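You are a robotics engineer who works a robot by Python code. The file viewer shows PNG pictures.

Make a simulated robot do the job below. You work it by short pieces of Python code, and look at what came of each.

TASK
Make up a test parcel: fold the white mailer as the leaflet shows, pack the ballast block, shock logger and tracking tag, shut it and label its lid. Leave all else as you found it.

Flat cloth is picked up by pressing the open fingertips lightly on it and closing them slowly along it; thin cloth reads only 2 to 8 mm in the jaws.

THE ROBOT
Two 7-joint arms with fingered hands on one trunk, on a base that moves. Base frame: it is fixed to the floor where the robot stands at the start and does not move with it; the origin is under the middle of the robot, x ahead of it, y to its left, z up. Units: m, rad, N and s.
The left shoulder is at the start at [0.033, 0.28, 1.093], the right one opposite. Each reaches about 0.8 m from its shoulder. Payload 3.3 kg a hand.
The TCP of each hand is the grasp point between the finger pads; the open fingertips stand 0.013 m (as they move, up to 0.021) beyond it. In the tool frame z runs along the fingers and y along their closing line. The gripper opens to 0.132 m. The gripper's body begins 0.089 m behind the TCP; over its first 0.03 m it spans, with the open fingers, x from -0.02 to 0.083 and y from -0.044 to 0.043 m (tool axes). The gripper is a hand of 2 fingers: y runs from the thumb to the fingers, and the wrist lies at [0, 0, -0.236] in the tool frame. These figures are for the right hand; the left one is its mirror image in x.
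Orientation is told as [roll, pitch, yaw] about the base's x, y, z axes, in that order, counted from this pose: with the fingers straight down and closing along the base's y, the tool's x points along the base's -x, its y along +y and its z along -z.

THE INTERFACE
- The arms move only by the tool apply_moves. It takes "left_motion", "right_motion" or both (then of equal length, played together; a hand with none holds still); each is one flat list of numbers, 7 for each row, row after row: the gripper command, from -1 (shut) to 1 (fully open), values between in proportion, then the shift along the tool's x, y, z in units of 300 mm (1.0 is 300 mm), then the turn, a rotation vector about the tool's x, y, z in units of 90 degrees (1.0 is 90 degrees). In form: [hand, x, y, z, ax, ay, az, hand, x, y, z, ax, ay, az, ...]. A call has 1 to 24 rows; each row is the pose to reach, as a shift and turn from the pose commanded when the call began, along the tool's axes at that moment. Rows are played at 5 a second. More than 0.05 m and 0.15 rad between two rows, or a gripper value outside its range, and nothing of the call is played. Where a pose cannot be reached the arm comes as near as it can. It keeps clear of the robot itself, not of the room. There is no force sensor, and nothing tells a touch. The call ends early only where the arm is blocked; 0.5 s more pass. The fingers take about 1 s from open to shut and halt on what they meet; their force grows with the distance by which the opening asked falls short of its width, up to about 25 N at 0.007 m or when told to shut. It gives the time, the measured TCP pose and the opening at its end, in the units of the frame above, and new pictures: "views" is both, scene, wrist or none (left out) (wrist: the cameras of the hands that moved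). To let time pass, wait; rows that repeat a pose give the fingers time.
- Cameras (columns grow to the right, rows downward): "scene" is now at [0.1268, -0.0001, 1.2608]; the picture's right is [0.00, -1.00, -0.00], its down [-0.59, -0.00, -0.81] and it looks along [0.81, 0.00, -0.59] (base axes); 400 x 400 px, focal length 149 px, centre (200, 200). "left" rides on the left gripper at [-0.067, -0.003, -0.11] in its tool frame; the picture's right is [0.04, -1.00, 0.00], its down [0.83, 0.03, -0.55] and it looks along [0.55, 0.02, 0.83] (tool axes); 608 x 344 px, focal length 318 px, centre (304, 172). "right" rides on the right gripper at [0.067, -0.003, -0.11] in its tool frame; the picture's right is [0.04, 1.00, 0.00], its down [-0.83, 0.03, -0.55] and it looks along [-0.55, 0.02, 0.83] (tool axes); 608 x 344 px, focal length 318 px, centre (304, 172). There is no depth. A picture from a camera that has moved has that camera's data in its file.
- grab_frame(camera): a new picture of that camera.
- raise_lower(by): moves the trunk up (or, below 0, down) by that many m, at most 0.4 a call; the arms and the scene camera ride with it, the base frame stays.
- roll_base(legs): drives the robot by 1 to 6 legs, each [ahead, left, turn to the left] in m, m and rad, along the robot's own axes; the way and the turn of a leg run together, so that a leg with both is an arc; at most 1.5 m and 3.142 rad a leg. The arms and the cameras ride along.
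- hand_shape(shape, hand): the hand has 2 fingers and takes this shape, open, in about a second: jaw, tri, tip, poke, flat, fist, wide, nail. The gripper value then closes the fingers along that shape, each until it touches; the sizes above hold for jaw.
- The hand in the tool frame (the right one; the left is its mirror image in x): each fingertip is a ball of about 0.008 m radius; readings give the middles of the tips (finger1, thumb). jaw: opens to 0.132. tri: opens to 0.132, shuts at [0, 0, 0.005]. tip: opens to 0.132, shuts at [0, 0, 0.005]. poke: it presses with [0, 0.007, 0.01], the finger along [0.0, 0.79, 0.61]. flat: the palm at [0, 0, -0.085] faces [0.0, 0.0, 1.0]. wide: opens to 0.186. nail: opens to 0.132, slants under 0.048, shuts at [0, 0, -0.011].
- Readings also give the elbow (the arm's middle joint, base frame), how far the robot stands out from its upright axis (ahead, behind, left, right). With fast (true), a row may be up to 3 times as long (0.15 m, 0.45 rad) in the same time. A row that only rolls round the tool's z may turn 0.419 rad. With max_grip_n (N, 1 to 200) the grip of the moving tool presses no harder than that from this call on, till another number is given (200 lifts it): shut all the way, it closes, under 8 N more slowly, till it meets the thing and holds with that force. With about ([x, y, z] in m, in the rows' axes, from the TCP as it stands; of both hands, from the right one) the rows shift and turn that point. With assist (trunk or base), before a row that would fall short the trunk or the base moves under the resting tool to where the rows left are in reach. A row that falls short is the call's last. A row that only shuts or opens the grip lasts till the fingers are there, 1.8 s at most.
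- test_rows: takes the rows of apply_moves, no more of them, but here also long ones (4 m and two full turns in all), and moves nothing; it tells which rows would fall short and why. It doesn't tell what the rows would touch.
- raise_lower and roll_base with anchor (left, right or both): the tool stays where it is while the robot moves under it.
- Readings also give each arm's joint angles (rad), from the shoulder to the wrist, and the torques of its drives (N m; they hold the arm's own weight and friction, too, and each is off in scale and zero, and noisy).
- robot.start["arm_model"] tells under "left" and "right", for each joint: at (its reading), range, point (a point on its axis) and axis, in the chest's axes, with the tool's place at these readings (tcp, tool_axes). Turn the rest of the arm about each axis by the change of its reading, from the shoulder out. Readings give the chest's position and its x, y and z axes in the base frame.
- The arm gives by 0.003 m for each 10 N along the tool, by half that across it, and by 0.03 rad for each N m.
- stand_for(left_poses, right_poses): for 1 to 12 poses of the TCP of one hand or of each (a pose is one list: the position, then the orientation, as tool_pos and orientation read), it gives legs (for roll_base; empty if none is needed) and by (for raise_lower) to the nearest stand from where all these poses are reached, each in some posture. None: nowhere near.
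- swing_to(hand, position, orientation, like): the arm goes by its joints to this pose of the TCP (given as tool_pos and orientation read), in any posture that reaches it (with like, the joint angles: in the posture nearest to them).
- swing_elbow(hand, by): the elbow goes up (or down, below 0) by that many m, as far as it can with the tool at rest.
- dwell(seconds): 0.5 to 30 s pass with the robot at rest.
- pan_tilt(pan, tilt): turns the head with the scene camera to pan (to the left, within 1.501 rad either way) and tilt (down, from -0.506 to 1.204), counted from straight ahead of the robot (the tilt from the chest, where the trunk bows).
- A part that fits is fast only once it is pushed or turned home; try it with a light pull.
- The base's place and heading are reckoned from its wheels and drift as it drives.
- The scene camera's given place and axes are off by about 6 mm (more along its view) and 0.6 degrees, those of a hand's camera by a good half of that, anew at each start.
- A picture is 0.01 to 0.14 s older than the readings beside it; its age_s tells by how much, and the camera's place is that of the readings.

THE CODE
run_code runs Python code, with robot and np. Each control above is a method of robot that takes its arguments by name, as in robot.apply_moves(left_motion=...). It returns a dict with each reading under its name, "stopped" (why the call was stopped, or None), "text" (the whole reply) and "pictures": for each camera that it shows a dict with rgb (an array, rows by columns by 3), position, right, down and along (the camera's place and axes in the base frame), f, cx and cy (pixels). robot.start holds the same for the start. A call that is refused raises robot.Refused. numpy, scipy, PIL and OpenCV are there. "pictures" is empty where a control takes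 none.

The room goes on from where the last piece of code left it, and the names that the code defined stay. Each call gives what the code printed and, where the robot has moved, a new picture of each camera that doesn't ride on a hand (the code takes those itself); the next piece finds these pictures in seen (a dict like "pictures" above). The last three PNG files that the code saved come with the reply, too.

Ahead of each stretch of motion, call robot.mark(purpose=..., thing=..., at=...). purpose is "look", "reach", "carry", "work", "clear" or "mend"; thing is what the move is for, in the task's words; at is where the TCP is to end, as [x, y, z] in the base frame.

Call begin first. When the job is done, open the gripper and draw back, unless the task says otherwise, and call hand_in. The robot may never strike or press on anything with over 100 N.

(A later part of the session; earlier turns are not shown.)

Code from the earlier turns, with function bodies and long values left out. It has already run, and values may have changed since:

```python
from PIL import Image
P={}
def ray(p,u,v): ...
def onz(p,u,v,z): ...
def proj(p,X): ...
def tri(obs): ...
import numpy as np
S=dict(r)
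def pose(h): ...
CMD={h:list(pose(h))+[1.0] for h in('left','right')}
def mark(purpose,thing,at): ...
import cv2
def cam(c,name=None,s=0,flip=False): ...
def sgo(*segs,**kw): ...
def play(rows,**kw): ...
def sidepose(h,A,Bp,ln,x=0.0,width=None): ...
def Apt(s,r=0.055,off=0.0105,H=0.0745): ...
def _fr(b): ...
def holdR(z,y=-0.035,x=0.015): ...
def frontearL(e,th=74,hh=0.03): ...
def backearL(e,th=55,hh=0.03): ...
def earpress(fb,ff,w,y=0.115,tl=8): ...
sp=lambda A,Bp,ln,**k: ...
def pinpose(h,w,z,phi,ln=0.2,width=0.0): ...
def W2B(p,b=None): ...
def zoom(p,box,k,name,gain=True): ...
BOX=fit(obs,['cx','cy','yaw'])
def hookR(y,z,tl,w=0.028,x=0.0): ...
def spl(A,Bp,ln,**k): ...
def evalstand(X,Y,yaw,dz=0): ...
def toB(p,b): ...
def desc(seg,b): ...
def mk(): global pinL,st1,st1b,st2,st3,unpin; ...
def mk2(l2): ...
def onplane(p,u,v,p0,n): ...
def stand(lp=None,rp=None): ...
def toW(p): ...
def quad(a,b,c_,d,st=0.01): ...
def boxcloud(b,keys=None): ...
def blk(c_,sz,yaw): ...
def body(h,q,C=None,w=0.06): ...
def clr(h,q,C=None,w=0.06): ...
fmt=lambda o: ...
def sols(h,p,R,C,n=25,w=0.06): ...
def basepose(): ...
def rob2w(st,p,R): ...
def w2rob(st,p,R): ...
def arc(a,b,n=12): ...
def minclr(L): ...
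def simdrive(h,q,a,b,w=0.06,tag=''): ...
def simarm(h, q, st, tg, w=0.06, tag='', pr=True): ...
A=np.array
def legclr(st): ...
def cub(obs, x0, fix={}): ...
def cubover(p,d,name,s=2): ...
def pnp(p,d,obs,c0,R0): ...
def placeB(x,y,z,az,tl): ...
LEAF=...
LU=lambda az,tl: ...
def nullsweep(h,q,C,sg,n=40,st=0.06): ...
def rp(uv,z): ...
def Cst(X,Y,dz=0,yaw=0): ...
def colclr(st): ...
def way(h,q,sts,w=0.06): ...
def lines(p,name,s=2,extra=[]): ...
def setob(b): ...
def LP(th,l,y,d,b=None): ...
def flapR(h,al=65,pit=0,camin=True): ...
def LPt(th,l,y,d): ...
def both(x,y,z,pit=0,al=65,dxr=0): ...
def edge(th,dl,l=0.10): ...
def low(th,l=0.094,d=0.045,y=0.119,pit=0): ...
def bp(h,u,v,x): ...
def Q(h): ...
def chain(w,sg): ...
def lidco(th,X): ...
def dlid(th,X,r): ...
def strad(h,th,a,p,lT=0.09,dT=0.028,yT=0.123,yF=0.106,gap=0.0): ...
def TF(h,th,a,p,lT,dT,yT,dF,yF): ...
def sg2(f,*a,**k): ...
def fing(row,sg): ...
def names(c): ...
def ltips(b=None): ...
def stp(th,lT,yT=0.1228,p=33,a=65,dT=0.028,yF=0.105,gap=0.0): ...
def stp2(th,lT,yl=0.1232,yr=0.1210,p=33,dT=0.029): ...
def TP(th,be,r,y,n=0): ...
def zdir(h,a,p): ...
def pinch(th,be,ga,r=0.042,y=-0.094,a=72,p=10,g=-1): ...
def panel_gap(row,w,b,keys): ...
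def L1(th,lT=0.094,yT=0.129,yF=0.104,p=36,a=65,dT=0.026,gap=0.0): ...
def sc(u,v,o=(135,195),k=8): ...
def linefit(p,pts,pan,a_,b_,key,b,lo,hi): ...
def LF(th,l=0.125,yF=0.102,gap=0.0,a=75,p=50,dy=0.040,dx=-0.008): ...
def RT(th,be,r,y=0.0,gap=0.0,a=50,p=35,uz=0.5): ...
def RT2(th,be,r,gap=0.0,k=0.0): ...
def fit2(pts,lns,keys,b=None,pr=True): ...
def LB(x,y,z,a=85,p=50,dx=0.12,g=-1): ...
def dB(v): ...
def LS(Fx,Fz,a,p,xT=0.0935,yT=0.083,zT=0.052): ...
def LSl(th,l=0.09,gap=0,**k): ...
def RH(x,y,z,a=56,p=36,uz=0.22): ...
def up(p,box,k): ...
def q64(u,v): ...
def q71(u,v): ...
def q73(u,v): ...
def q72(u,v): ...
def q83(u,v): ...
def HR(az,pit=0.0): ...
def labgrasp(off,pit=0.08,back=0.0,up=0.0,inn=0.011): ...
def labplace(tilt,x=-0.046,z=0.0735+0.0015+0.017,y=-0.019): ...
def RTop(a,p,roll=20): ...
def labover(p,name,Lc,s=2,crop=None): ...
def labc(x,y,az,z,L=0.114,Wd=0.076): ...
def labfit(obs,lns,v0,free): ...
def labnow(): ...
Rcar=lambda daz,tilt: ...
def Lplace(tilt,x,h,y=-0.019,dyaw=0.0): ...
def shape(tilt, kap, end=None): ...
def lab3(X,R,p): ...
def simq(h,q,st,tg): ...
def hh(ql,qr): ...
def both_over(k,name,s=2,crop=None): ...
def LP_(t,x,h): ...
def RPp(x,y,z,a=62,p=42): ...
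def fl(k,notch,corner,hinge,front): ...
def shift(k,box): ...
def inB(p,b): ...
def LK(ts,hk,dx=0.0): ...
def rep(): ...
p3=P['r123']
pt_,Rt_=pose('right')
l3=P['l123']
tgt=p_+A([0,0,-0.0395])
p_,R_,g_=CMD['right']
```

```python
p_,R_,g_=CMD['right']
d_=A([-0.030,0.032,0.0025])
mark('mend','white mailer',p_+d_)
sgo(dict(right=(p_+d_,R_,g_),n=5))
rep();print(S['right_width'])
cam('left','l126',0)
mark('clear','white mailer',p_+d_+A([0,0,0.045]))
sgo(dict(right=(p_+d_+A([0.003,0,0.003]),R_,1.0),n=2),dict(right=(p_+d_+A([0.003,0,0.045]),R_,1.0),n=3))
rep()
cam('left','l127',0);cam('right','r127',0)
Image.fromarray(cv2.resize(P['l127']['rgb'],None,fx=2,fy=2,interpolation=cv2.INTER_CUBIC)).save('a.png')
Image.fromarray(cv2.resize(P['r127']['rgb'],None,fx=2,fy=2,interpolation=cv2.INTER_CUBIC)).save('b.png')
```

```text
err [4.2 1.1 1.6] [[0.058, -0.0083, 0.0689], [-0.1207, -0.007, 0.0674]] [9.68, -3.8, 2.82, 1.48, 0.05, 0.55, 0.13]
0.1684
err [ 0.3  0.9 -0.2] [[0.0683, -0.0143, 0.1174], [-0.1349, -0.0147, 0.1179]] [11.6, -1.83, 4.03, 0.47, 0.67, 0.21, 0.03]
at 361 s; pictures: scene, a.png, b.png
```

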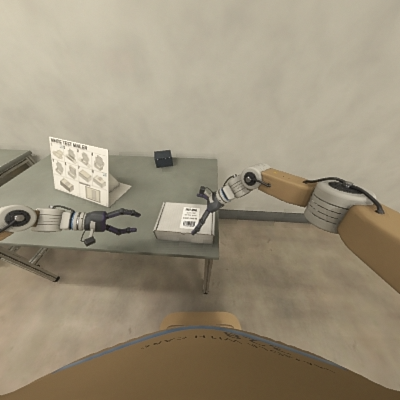

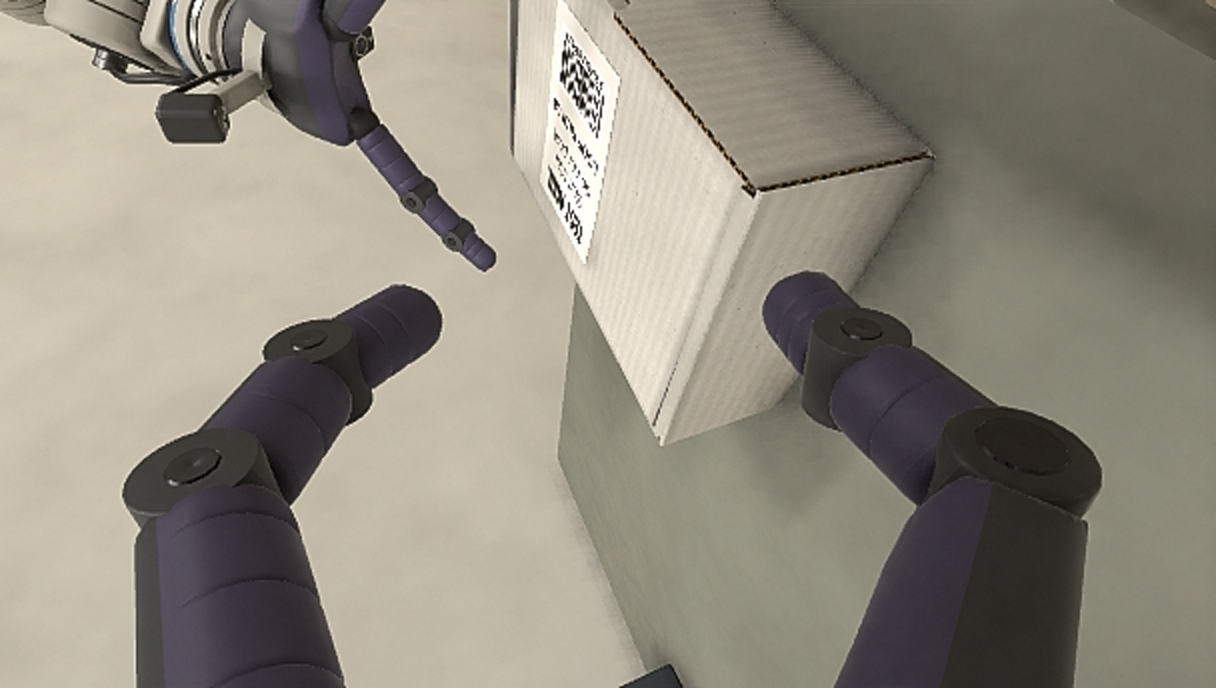

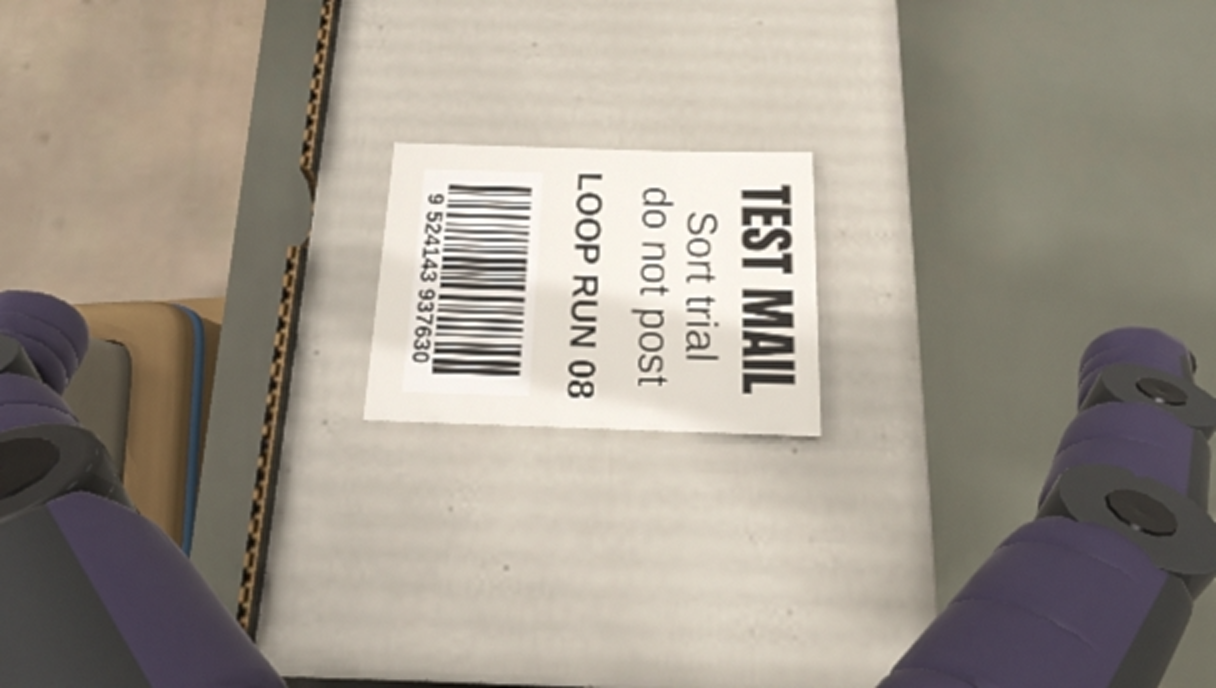

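```python
pl=P['l127'];pr=P['r127']
b=dict(BOX);b.update(cx=0.143,cy=0.146,yaw=-0.05,f=90,b=90)
b=fit2([(pl,2,'sl',-0.083,0,(934,155)),(pl,2,'sl',-0.083,0.072,(760,193)),(pl,2,'sl',0.083,0.072,(663,445)),(pl,2,'b',0.0735,-0.123,(511,155))],
 [(pr,2,'f',(-0.0735,-0.123),(-0.0735,0.123),[(329,0),(295,250),(243,625)]),(pr,2,'lid',(0,-0.117),(0,0.117),[(897,0),(935,600)])],['cx','cy','yaw'],b)
BOX.update(b);bR=dict(BOX)
for nm,uv in [('labFL',(394,143)),('labBL',(812,152)),('labBR',(821,436)),('labFR',(364,419)),('lidFR',(254,676)),('lidB',(935,600)),('lidB',(897,0)),('lidF',(343,0))]:
    X=onz(pr,uv[0]/2,uv[1]/2,0.8565);print(nm,np.round(W2B(X),4))
Image.fromarray(up(pl,(250,0,330,150),7)).save('a.png')
im=up(P['r125'],(300,0,500,240),4).astype(float);Image.fromarray(np.uint8(np.clip((im-110)*2.0,0,255))).save('b.png')
im=up(P['r118'],(360,10,540,200),5).astype(float);Image.fromarray(np.uint8(np.clip((im-110)*2.0,0,255))).save('c.png')
```

```text
{'cx': 0.1428, 'cy': 0.1462, 'yaw': -0.0572} res [ 2.9 -0.7  4.6 -2.5  1.7 -3.7  2.1 -3.6 -0.6  1.   2.9 -5.8 -4.9]
labFL [-0.0593  0.0164  0.0755]
labBL [0.0524 0.0204 0.0755]
labBR [ 0.053  -0.0557  0.0755]
labFR [-0.0586 -0.0565  0.0755]
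lidFR [-0.0762 -0.1145  0.0755]
lidB [ 0.0791 -0.0929  0.0755]
lidB [0.0781 0.0693 0.0755]
lidF [-0.078   0.0586  0.0755]
at 361 s; pictures: a.png, b.png, c.png
```

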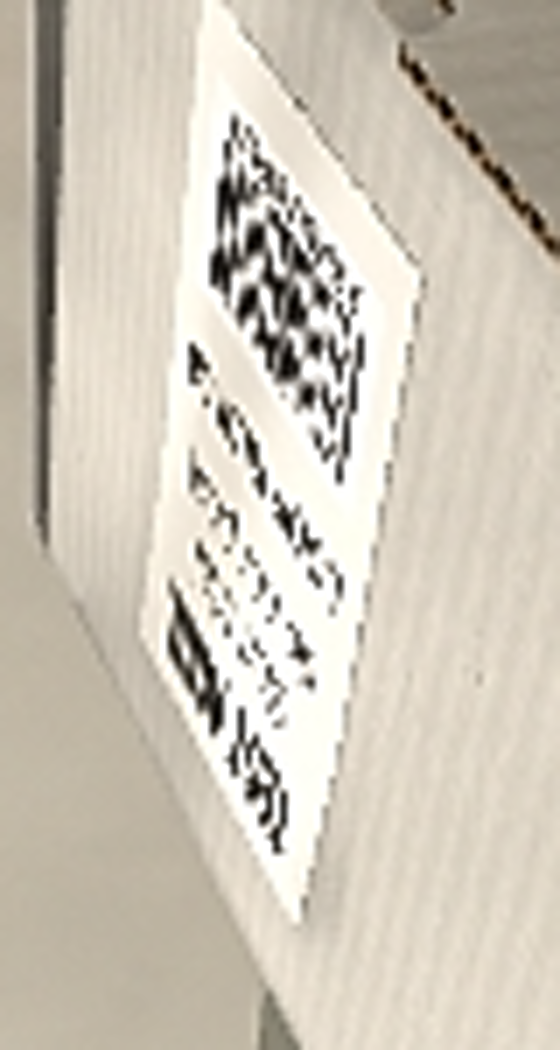

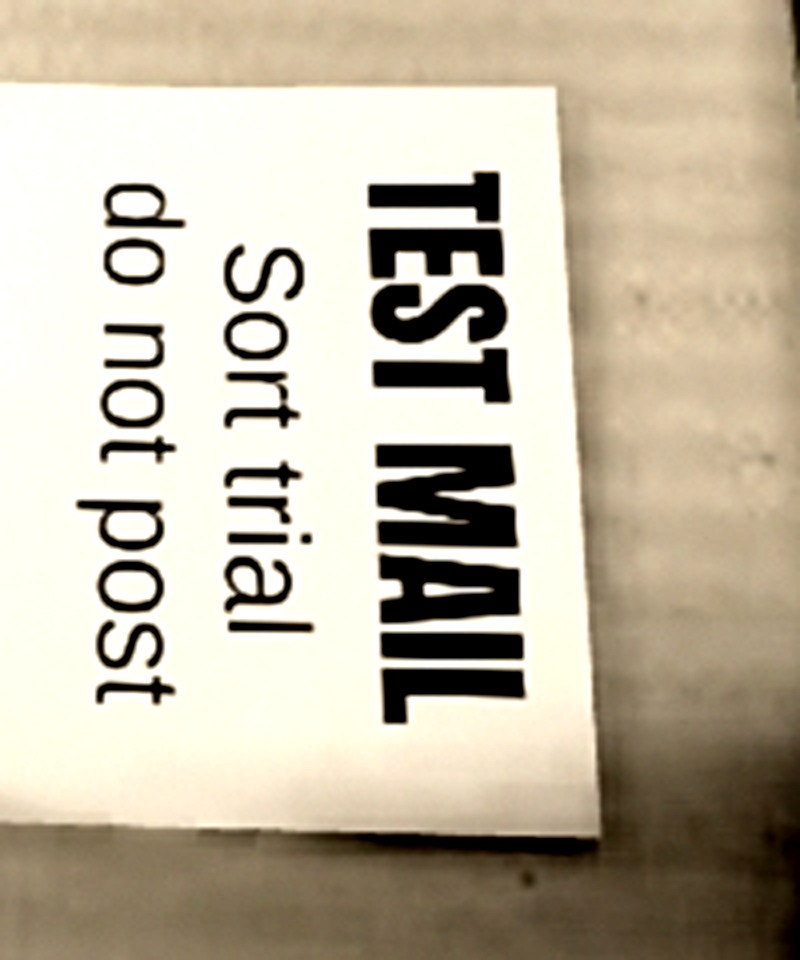

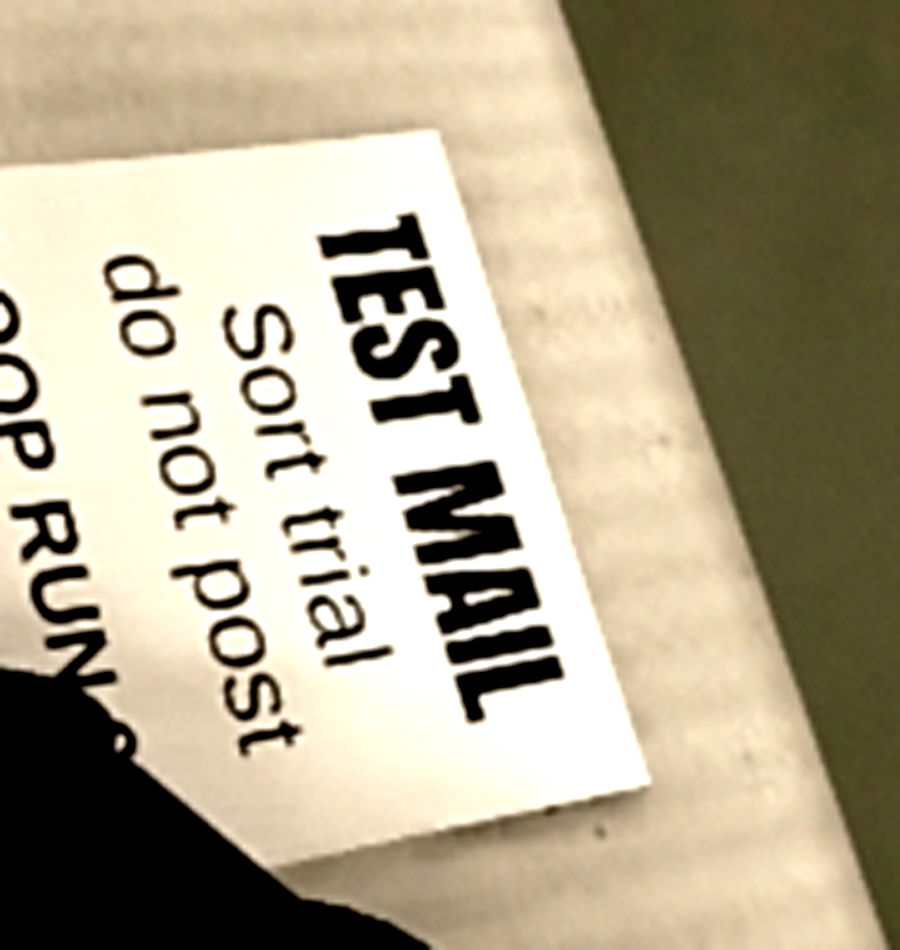

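```python
print(list(P.keys()))
import os,glob
print(sorted(glob.glob('*.png'),key=os.path.getmtime)[:60], os.getcwd())
c=LEAF.mean(0)
out=[]
for k,p in P.items():
    d=c-p['position']
    if d@p['along']>0.05:
        uv=proj(p,c);h,w=p['rgb'].shape[:2]
        if 0<uv[0]<w and 0<uv[1]<h: out.append((round(float(p['f']/np.linalg.norm(d))),k,np.round(uv).tolist()))
print(sorted(out)[::-1][:12])
```

```text
['scene', 'left', 'right', 's2', 's3', 'left3', 'right3', 's4', 'right4', 'l5', 's5', 's6', 'r6', 'l6', 's7', 'r7', 'l7', 'l8', 's9', 'r9', 'l9', 'r10', 's11', 'l11', 's12', 'r12', 'l12', 's13', 'r13', 'l13', 's14', 'r14', 'l14', 's15', 'r15', 'l15', 's16', 'r16', 'l16', 's17', 'r17', 'l17', 's18', 'r18', 'l18', 's19', 'r19', 'l19', 's20', 'r20', 'l20', 's21', 'r21', 'l21', 's22', 'r22', 'l22', 's23', 'r23', 's24', 'r24', 's25', 'r25', 's26', 'r26', 'l26', 's27', 'l27', 's28', 'l28', 's29', 'l29', 's30', 'l30', 's31', 'r31', 'l31', 's32', 'r32', 'l32', 's33', 'r33', 'l33', 's34', 'r34', 'l34', 's35', 'r35', 'l35', 's36', 'r36', 'l36', 's37', 'r37', 'l37', 's38', 'r38', 'l38', 's39', 'r39', 'l39', 's40', 'r40', 'l40', 's41', 'r41', 'l41', 's42', 'l42', 's43', 'r43', 'l43', 's44', 'r44', 'l44', 's45', 'r45', 'l45', 's46', 'r46', 'l46', 's47', 'r47', 'l47', 's48', 'r48', 'l48', 'r49', 'l49', 'r50', 'l50', 'r51a', 'l51', 'r51', 's52', 'l52', 'r52', 's53', 'l53', 'l54', 's55', 'l55', 'l56', 'l57', 'l58', 's59', 'l59', 's60', 'l60', 's61', 'l61', 'r62', 's63', 'l63', 'r63', 'l64', 'l65', 'r65', 'l66', 'l67', 's68', 'l68', 'l69', 's70', 'l70', 'l71', 'l72', 'l73', 's74', 'l74', 'r74', 'l75', 'l76', 's77', 'l77', 'r77', 's78', 'l78', 'r78', 's79', 'l79', 'r79', 's80', 'l80', 'r80', 's81', 'r81', 'l81', 's82', 'r82', 'l82', 's83', 'r83', 'l83', 's84', 'r84', 'l84', 's85', 'r85',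 'l85', 's86', 'r86', 'l86', 's87', 'r87', 's88', 'r88', 's89', 'r89', 'l89', 's90', 'r90', 'l90', 's91', 'r91', 'l91', 's92', 'r92', 'l92', 's93', 'r93', 'l93', 's94', 'r94', 'l94', 's95', 'r95', 'l95', 'r96', 'r97', 's98', 'r98', 's99', 'l99', 'l100', 'l101', 'l102', 's102', 'l103', 's103', 'l104', 's104', 's105', 'r105', 'l105', 'r106', 'l106', 's106', 'r107', 'l107', 's107', 'r108', 'l108', 'r109', 'l109', 's109', 'r110', 'l110', 's110', 'r111', 'l111', 'r112', 'l112', 's112', 'r113', 'l113', 'r114', 'l114', 'r115', 'l115', 'r116', 'l116', 'r117', 'l117', 'r118', 'r119', 'r120', 'l120', 's120', 'l121', 'r121', 's121', 'l122', 'r122', 'l123', 'r123', 'l124', 'r124', 'l125', 'r125', 'l126', 'l127', 'r127']
['leaf.png', 'top_r.png', 'top_l.png', 'top_s.png', 'z2.png', 'z3.png', 'z1.png', 'sheet.png', 'y.png', 'right.png', 'scene.png', 'left.png', 'z.png', 'a.png', 'b.png', 'c.png'] /workdir/runs/start0
[(798, 'l59', [575.0, 241.0]), (696, 'l54', [177.0, 211.0]), (680, 'l5', [373.0, 213.0]), (669, 'l6', [561.0, 152.0]), (662, 'l74', [559.0, 313.0]), (404, 's4', [250.0, 305.0]), (377, 'r94', [408.0, 127.0]), (377, 'r93', [408.0, 126.0]), (376, 'r92', [401.0, 119.0]), (372, 'r91', [396.0, 121.0]), (368, 'r95', [359.0, 184.0]), (367, 'r96', [359.0, 185.0])]
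at 361 s; pictures: none, as the robot has not moved
```

View /workdir/runs/start0/sheet.png

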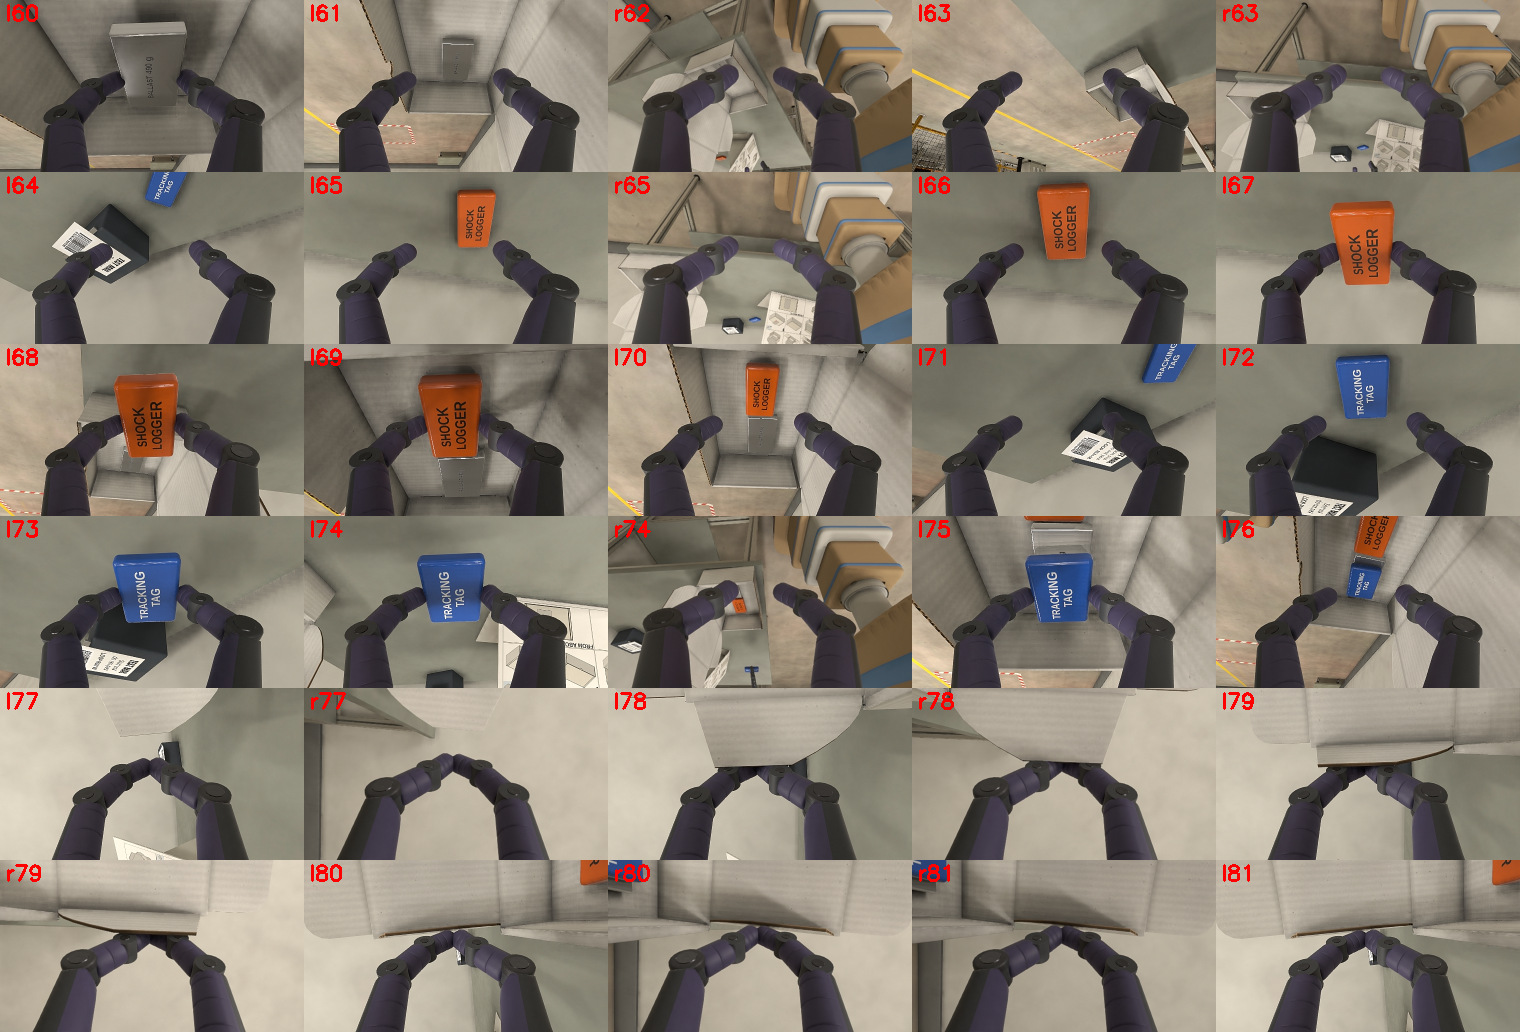

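View /workdir/runs/start0/leaf.png

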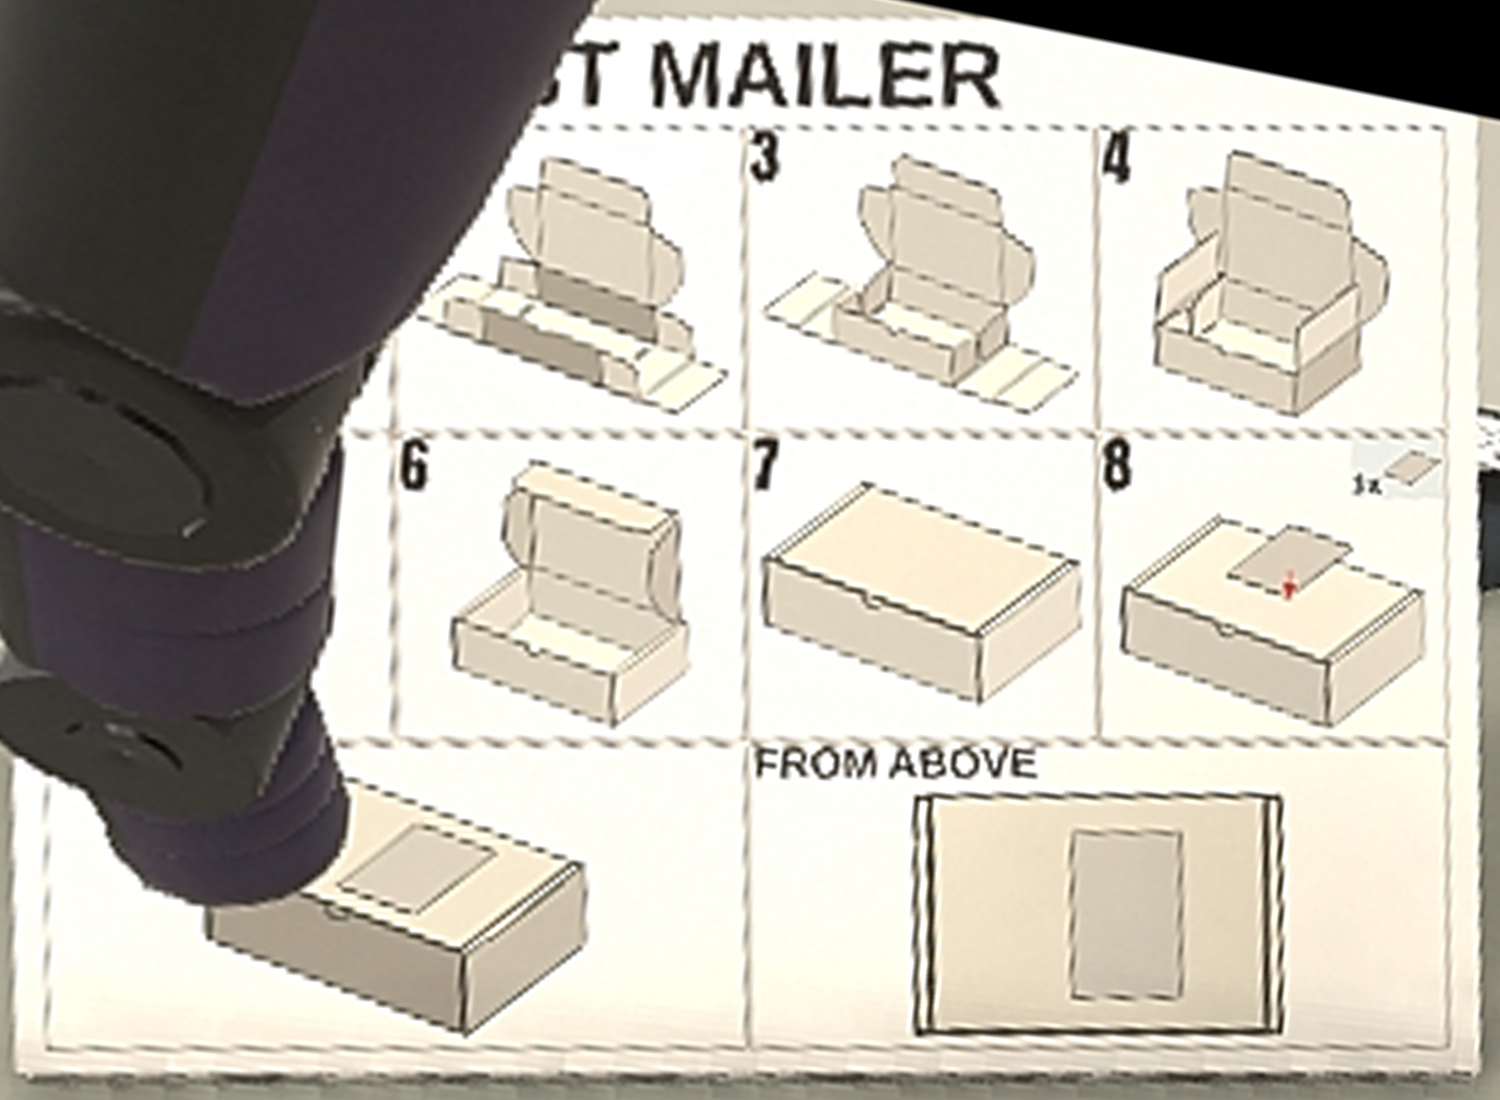

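```python
mark('work','label',RPp(0.041,-0.018,0.076)[0])
sgo(dict(right=RPp(0.041,-0.018,0.100),n=7),dict(right=RPp(0.041,-0.018,0.086),n=2),dict(right=RPp(0.041,-0.018,0.075),n=2),dict(right=RPp(0.041,-0.018,0.075),n=3),max_grip_n=30)
rep();print(S['right_width'])
cam('left','l128',0);cam('right','r128',0)
Image.fromarray(up(P['l128'],(230,0,350,160),6)).save('a.png')
Image.fromarray(cv2.resize(P['r128']['rgb'],None,fx=2,fy=2,interpolation=cv2.INTER_CUBIC)).save('b.png')
```

```text
err [-4.8  4.9 15.5] [[0.0766, -0.0231, 0.0995], [-0.0074, -0.0038, 0.083]] [3.75, 3.92, -4.24, -6.64, -1.84, -3.4, -1.06]
0.0661
at 365 s; pictures: scene, a.png, b.png
```

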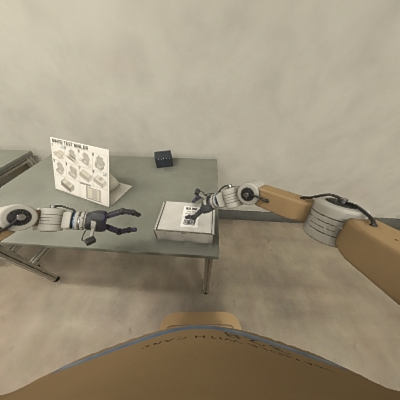

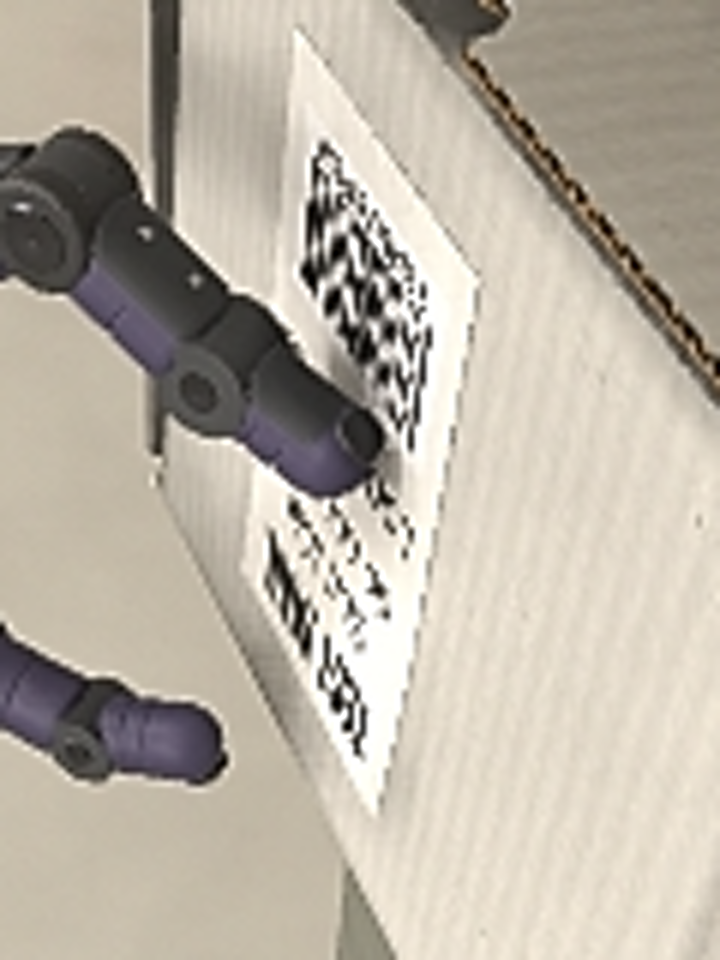

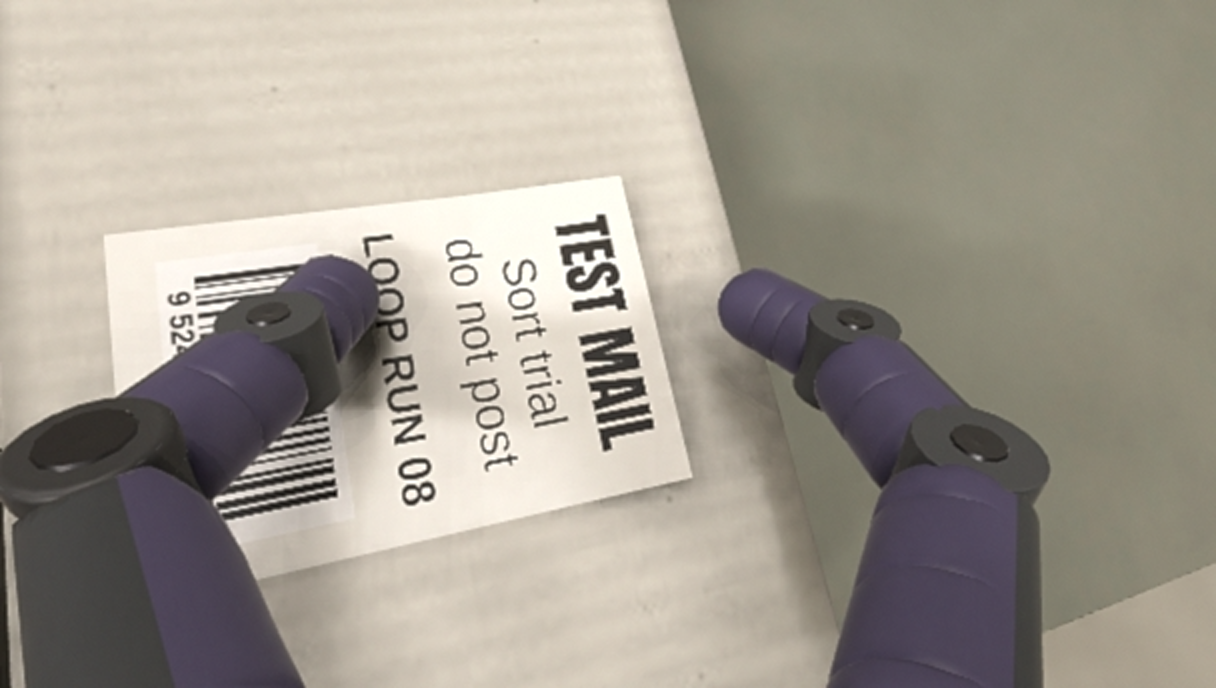

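```python
p_,R_,g_=RPp(0.041,-0.018,0.108)
mark('mend','label',p_)
gnow=2*0.068/0.186-1
CMD['right'][2]=gnow
sgo(dict(right=(p_,R_,gnow),n=3),dict(right=(p_,R_,-1),n=1),dict(right=(p_,R_,-1),n=1),max_grip_n=200)
rep();print(S['right_width'])
cam('left','l129',0);cam('right','r129',0)
Image.fromarray(cv2.resize(P['l129']['rgb'],None,fx=2,fy=2,interpolation=cv2.INTER_CUBIC)).save('a.png')
Image.fromarray(cv2.resize(P['r129']['rgb'],None,fx=2,fy=2,interpolation=cv2.INTER_CUBIC)).save('b.png')
```

```text
err [-0.5 -1.   1.3] [[0.0551, -0.0226, 0.1126], [0.044, -0.0207, 0.1109]] [11.22, -2.19, 4.56, 1.0, 0.85, 0.09, 0.04]
0.0
at 369 s; pictures: scene, a.png, b.png
```

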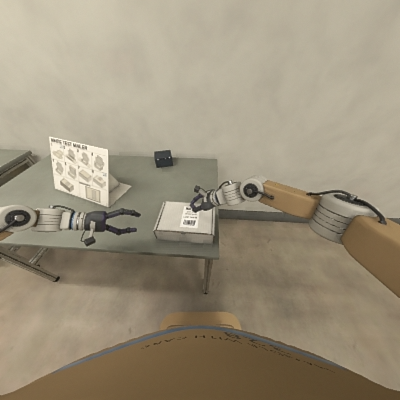

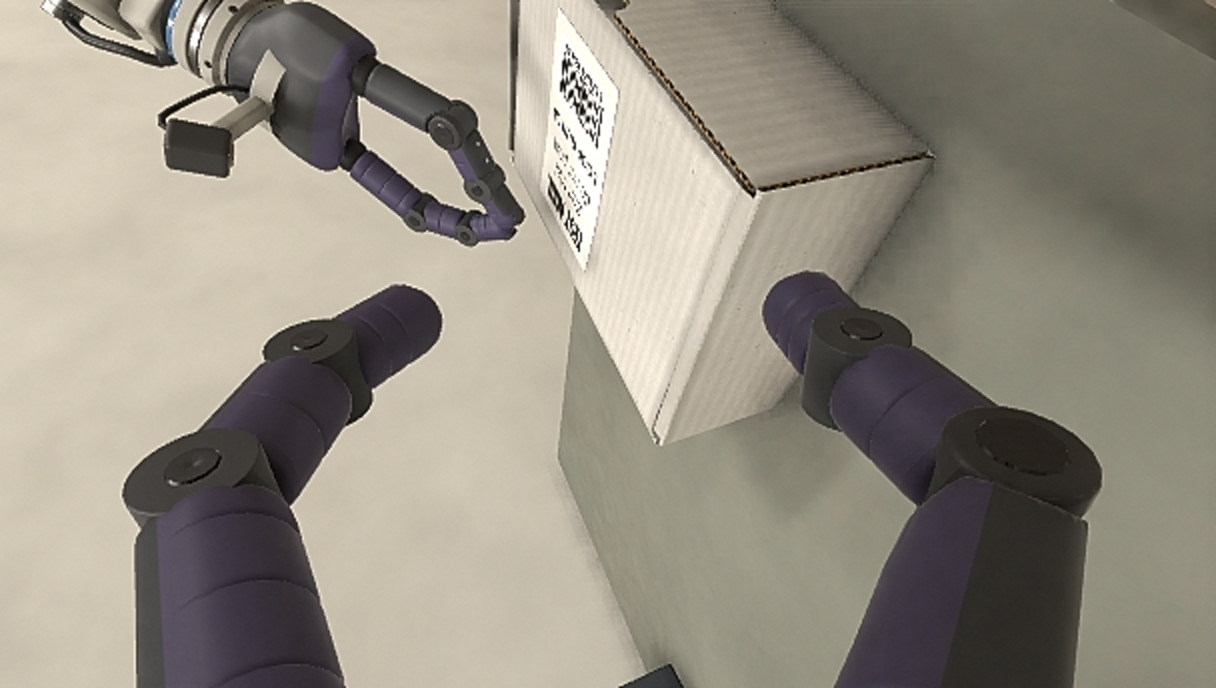

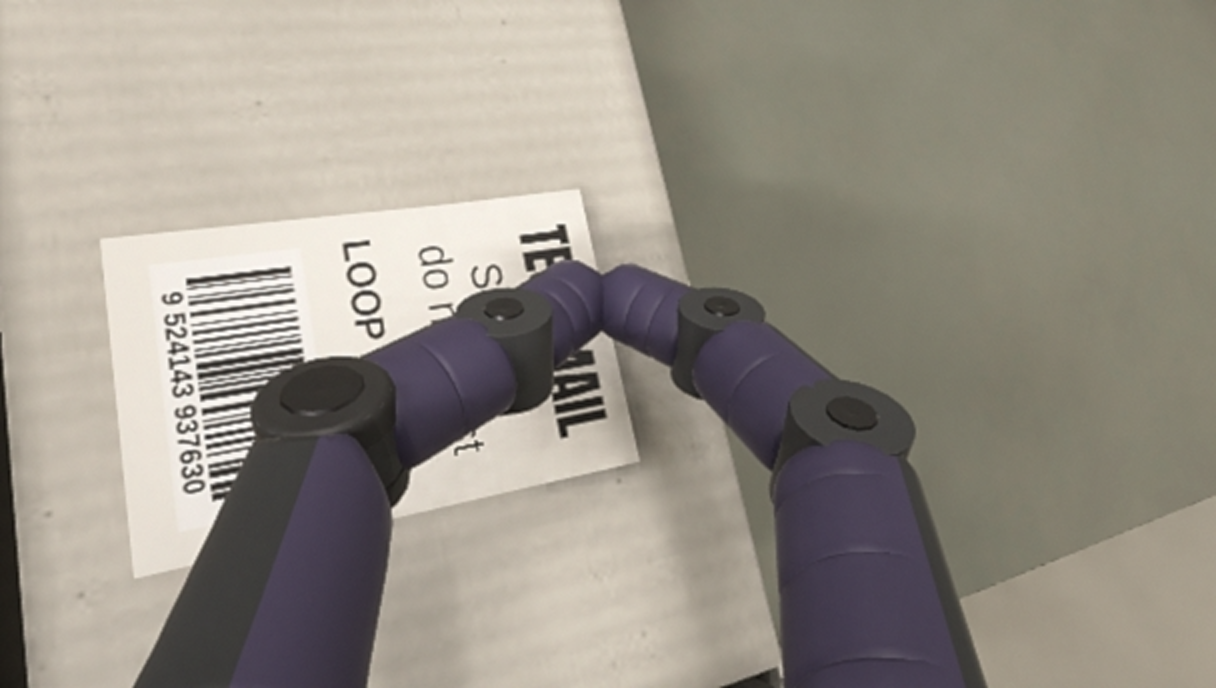

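```python
mark('work','label',RPp(0.040,-0.018,0.072)[0])
sgo(dict(right=RPp(0.043,-0.018,0.084),n=2),dict(right=RPp(0.041,-0.018,0.072),n=3),dict(right=RPp(0.041,-0.018,0.072),n=2))
rep();print(S['right_width'])
cam('left','l130',0);cam('right','r130',0)
Image.fromarray(np.hstack([up(P['l129'],(240,0,340,160),6),up(P['l130'],(240,0,340,160),6)])).save('a.png')
Image.fromarray(cv2.resize(P['r130']['rgb'],None,fx=2,fy=2,interpolation=cv2.INTER_CUBIC)).save('b.png')
```

```text
err [0.3 1.8 8.5] [[0.0557, -0.0199, 0.0849], [0.0462, -0.0198, 0.084]] [5.66, -0.6, -0.68, -2.51, -1.26, -0.91, 0.06]
0.0
at 370 s; pictures: scene, a.png, b.png
```

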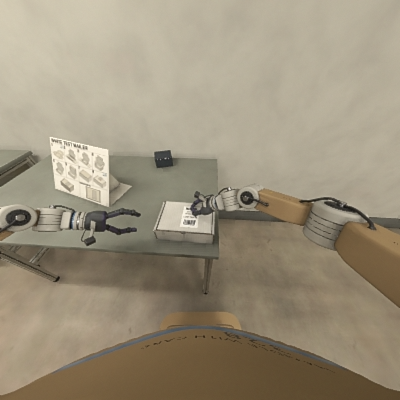

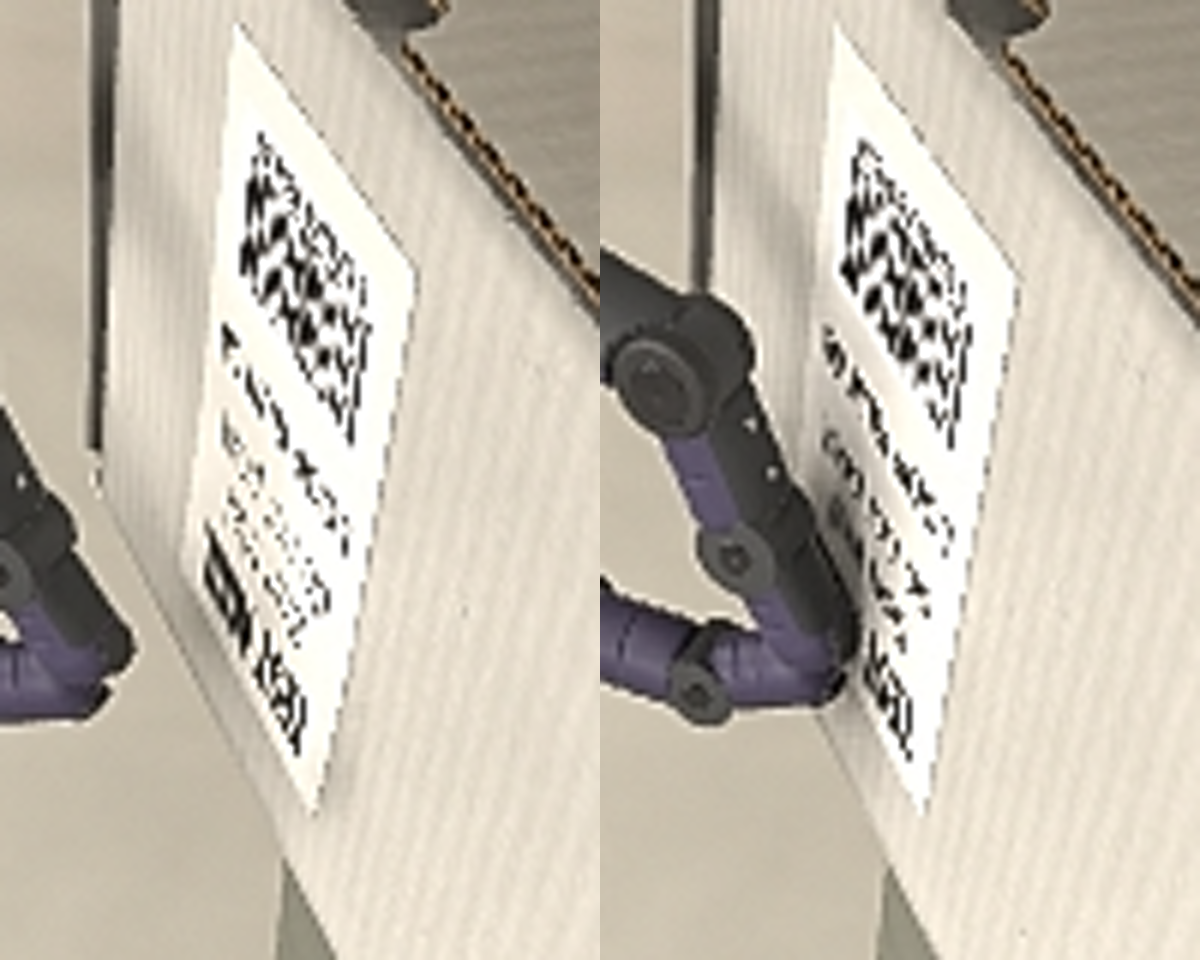

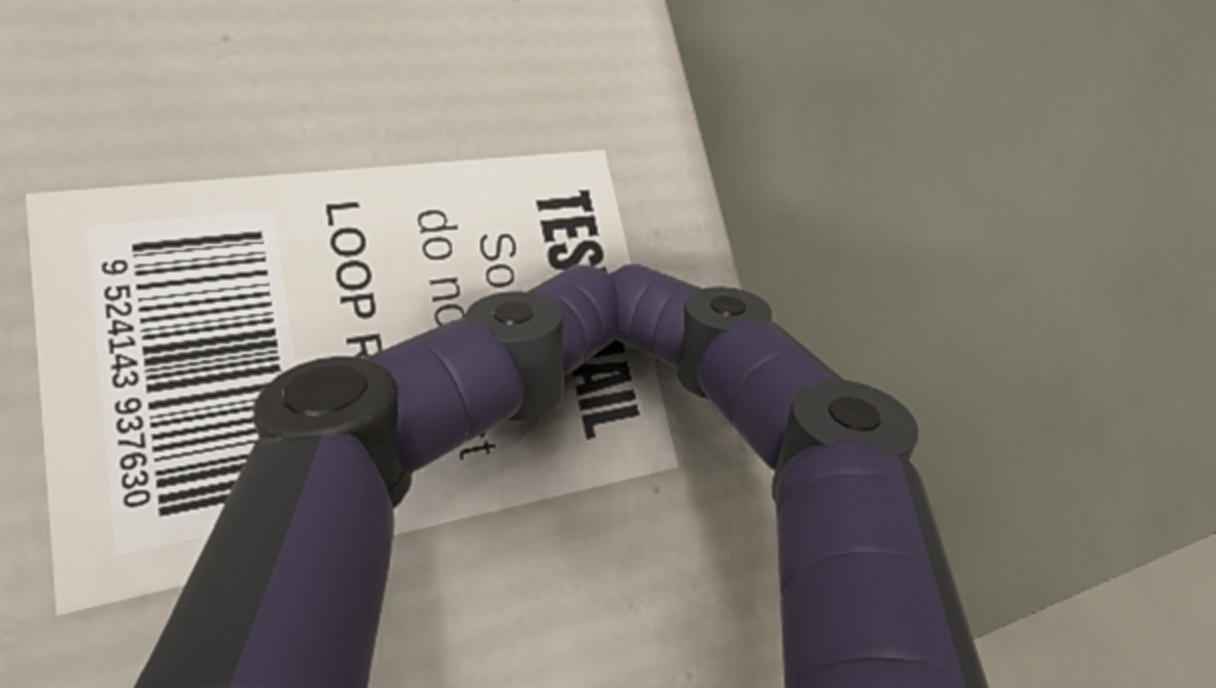

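```python
mark('clear','label',RPp(0.036,-0.022,0.104)[0])
sgo(dict(right=RPp(0.040,-0.018,0.086),n=2),dict(right=RPp(0.036,-0.022,0.104),n=2))
rep()
cam('left','l131',0);cam('right','r131',0)
Image.fromarray(np.hstack([up(P[k],(260,60,320,150),7) for k in ('l129','l130','l131')])).save('a.png')
Image.fromarray(cv2.resize(P['r131']['rgb'],None,fx=2,fy=2,interpolation=cv2.INTER_CUBIC)).save('b.png')
```

```text
err [-0.1  0.   0.3] [[0.0504, -0.0257, 0.1086], [0.0399, -0.0243, 0.1068]] [11.38, -2.49, 4.54, 0.85, 0.84, 0.17, 0.06]
at 372 s; pictures: scene, a.png, b.png
```

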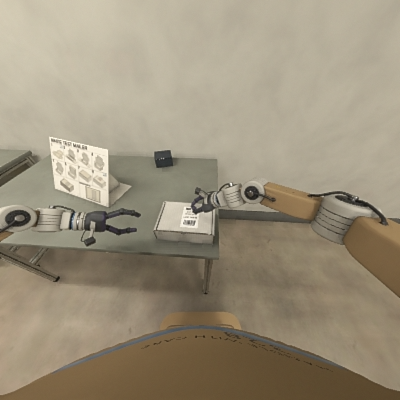

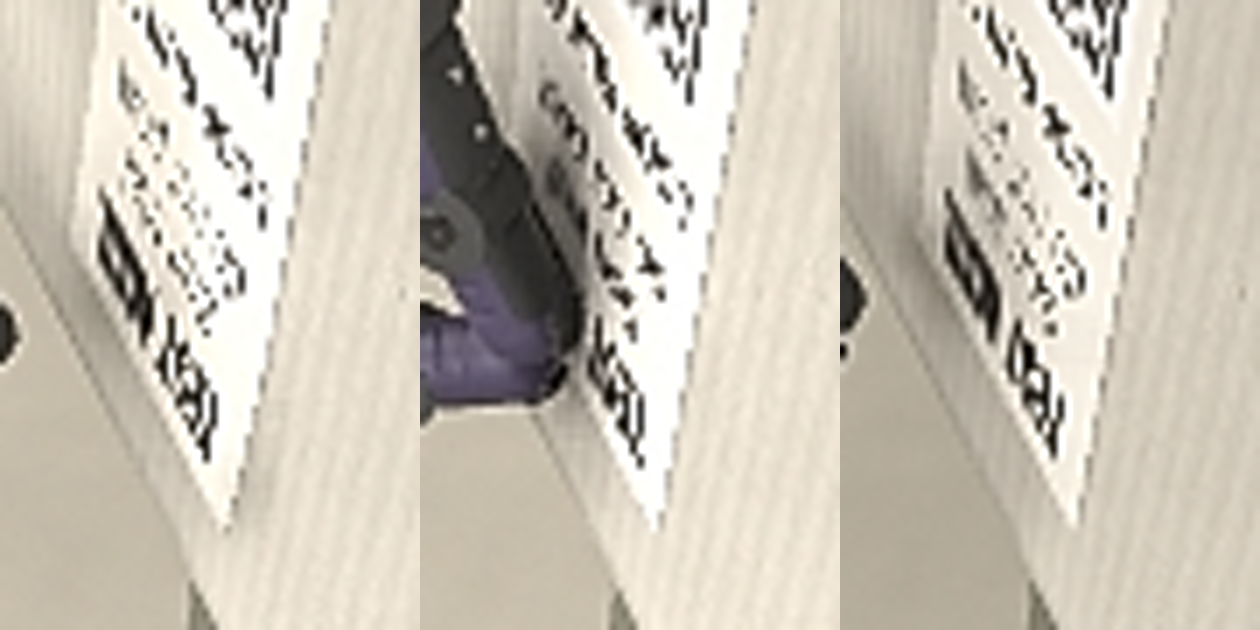

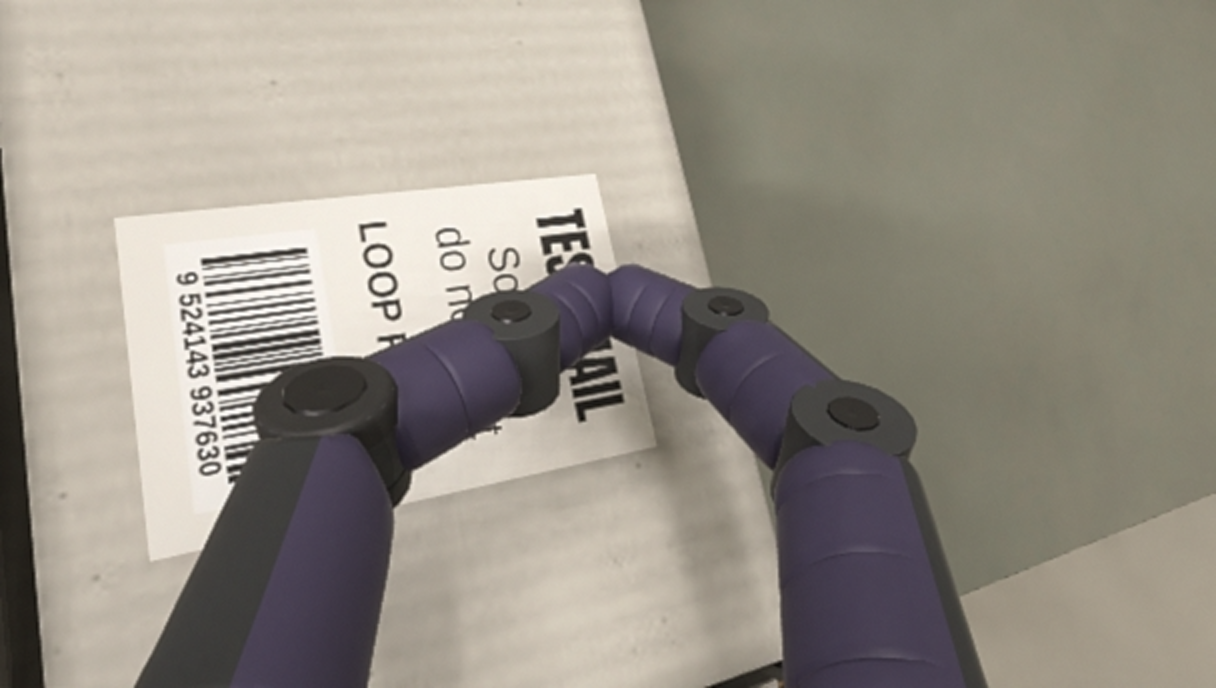

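```python
ims=[]
for k in ('r113','r114','r115','r116','r117','r118'):
    im=P[k]['rgb'].copy();cv2.putText(im,k,(5,20),0,0.7,(255,0,0),2);ims.append(im)
Image.fromarray(np.vstack([np.hstack(ims[i:i+2]) for i in (0,2,4)])).save('a.png')
ims=[]
for k in ('l113','l114','l115','l116','l117','l120'):
    im=up(P[k],(230,0,330,140),4).copy();cv2.putText(im,k,(5,20),0,0.7,(255,0,0),2);ims.append(im)
Image.fromarray(np.vstack([np.hstack(ims[i:i+3]) for i in (0,3)])).save('b.png')
```

```text
at 372 s; pictures: a.png, b.png
```

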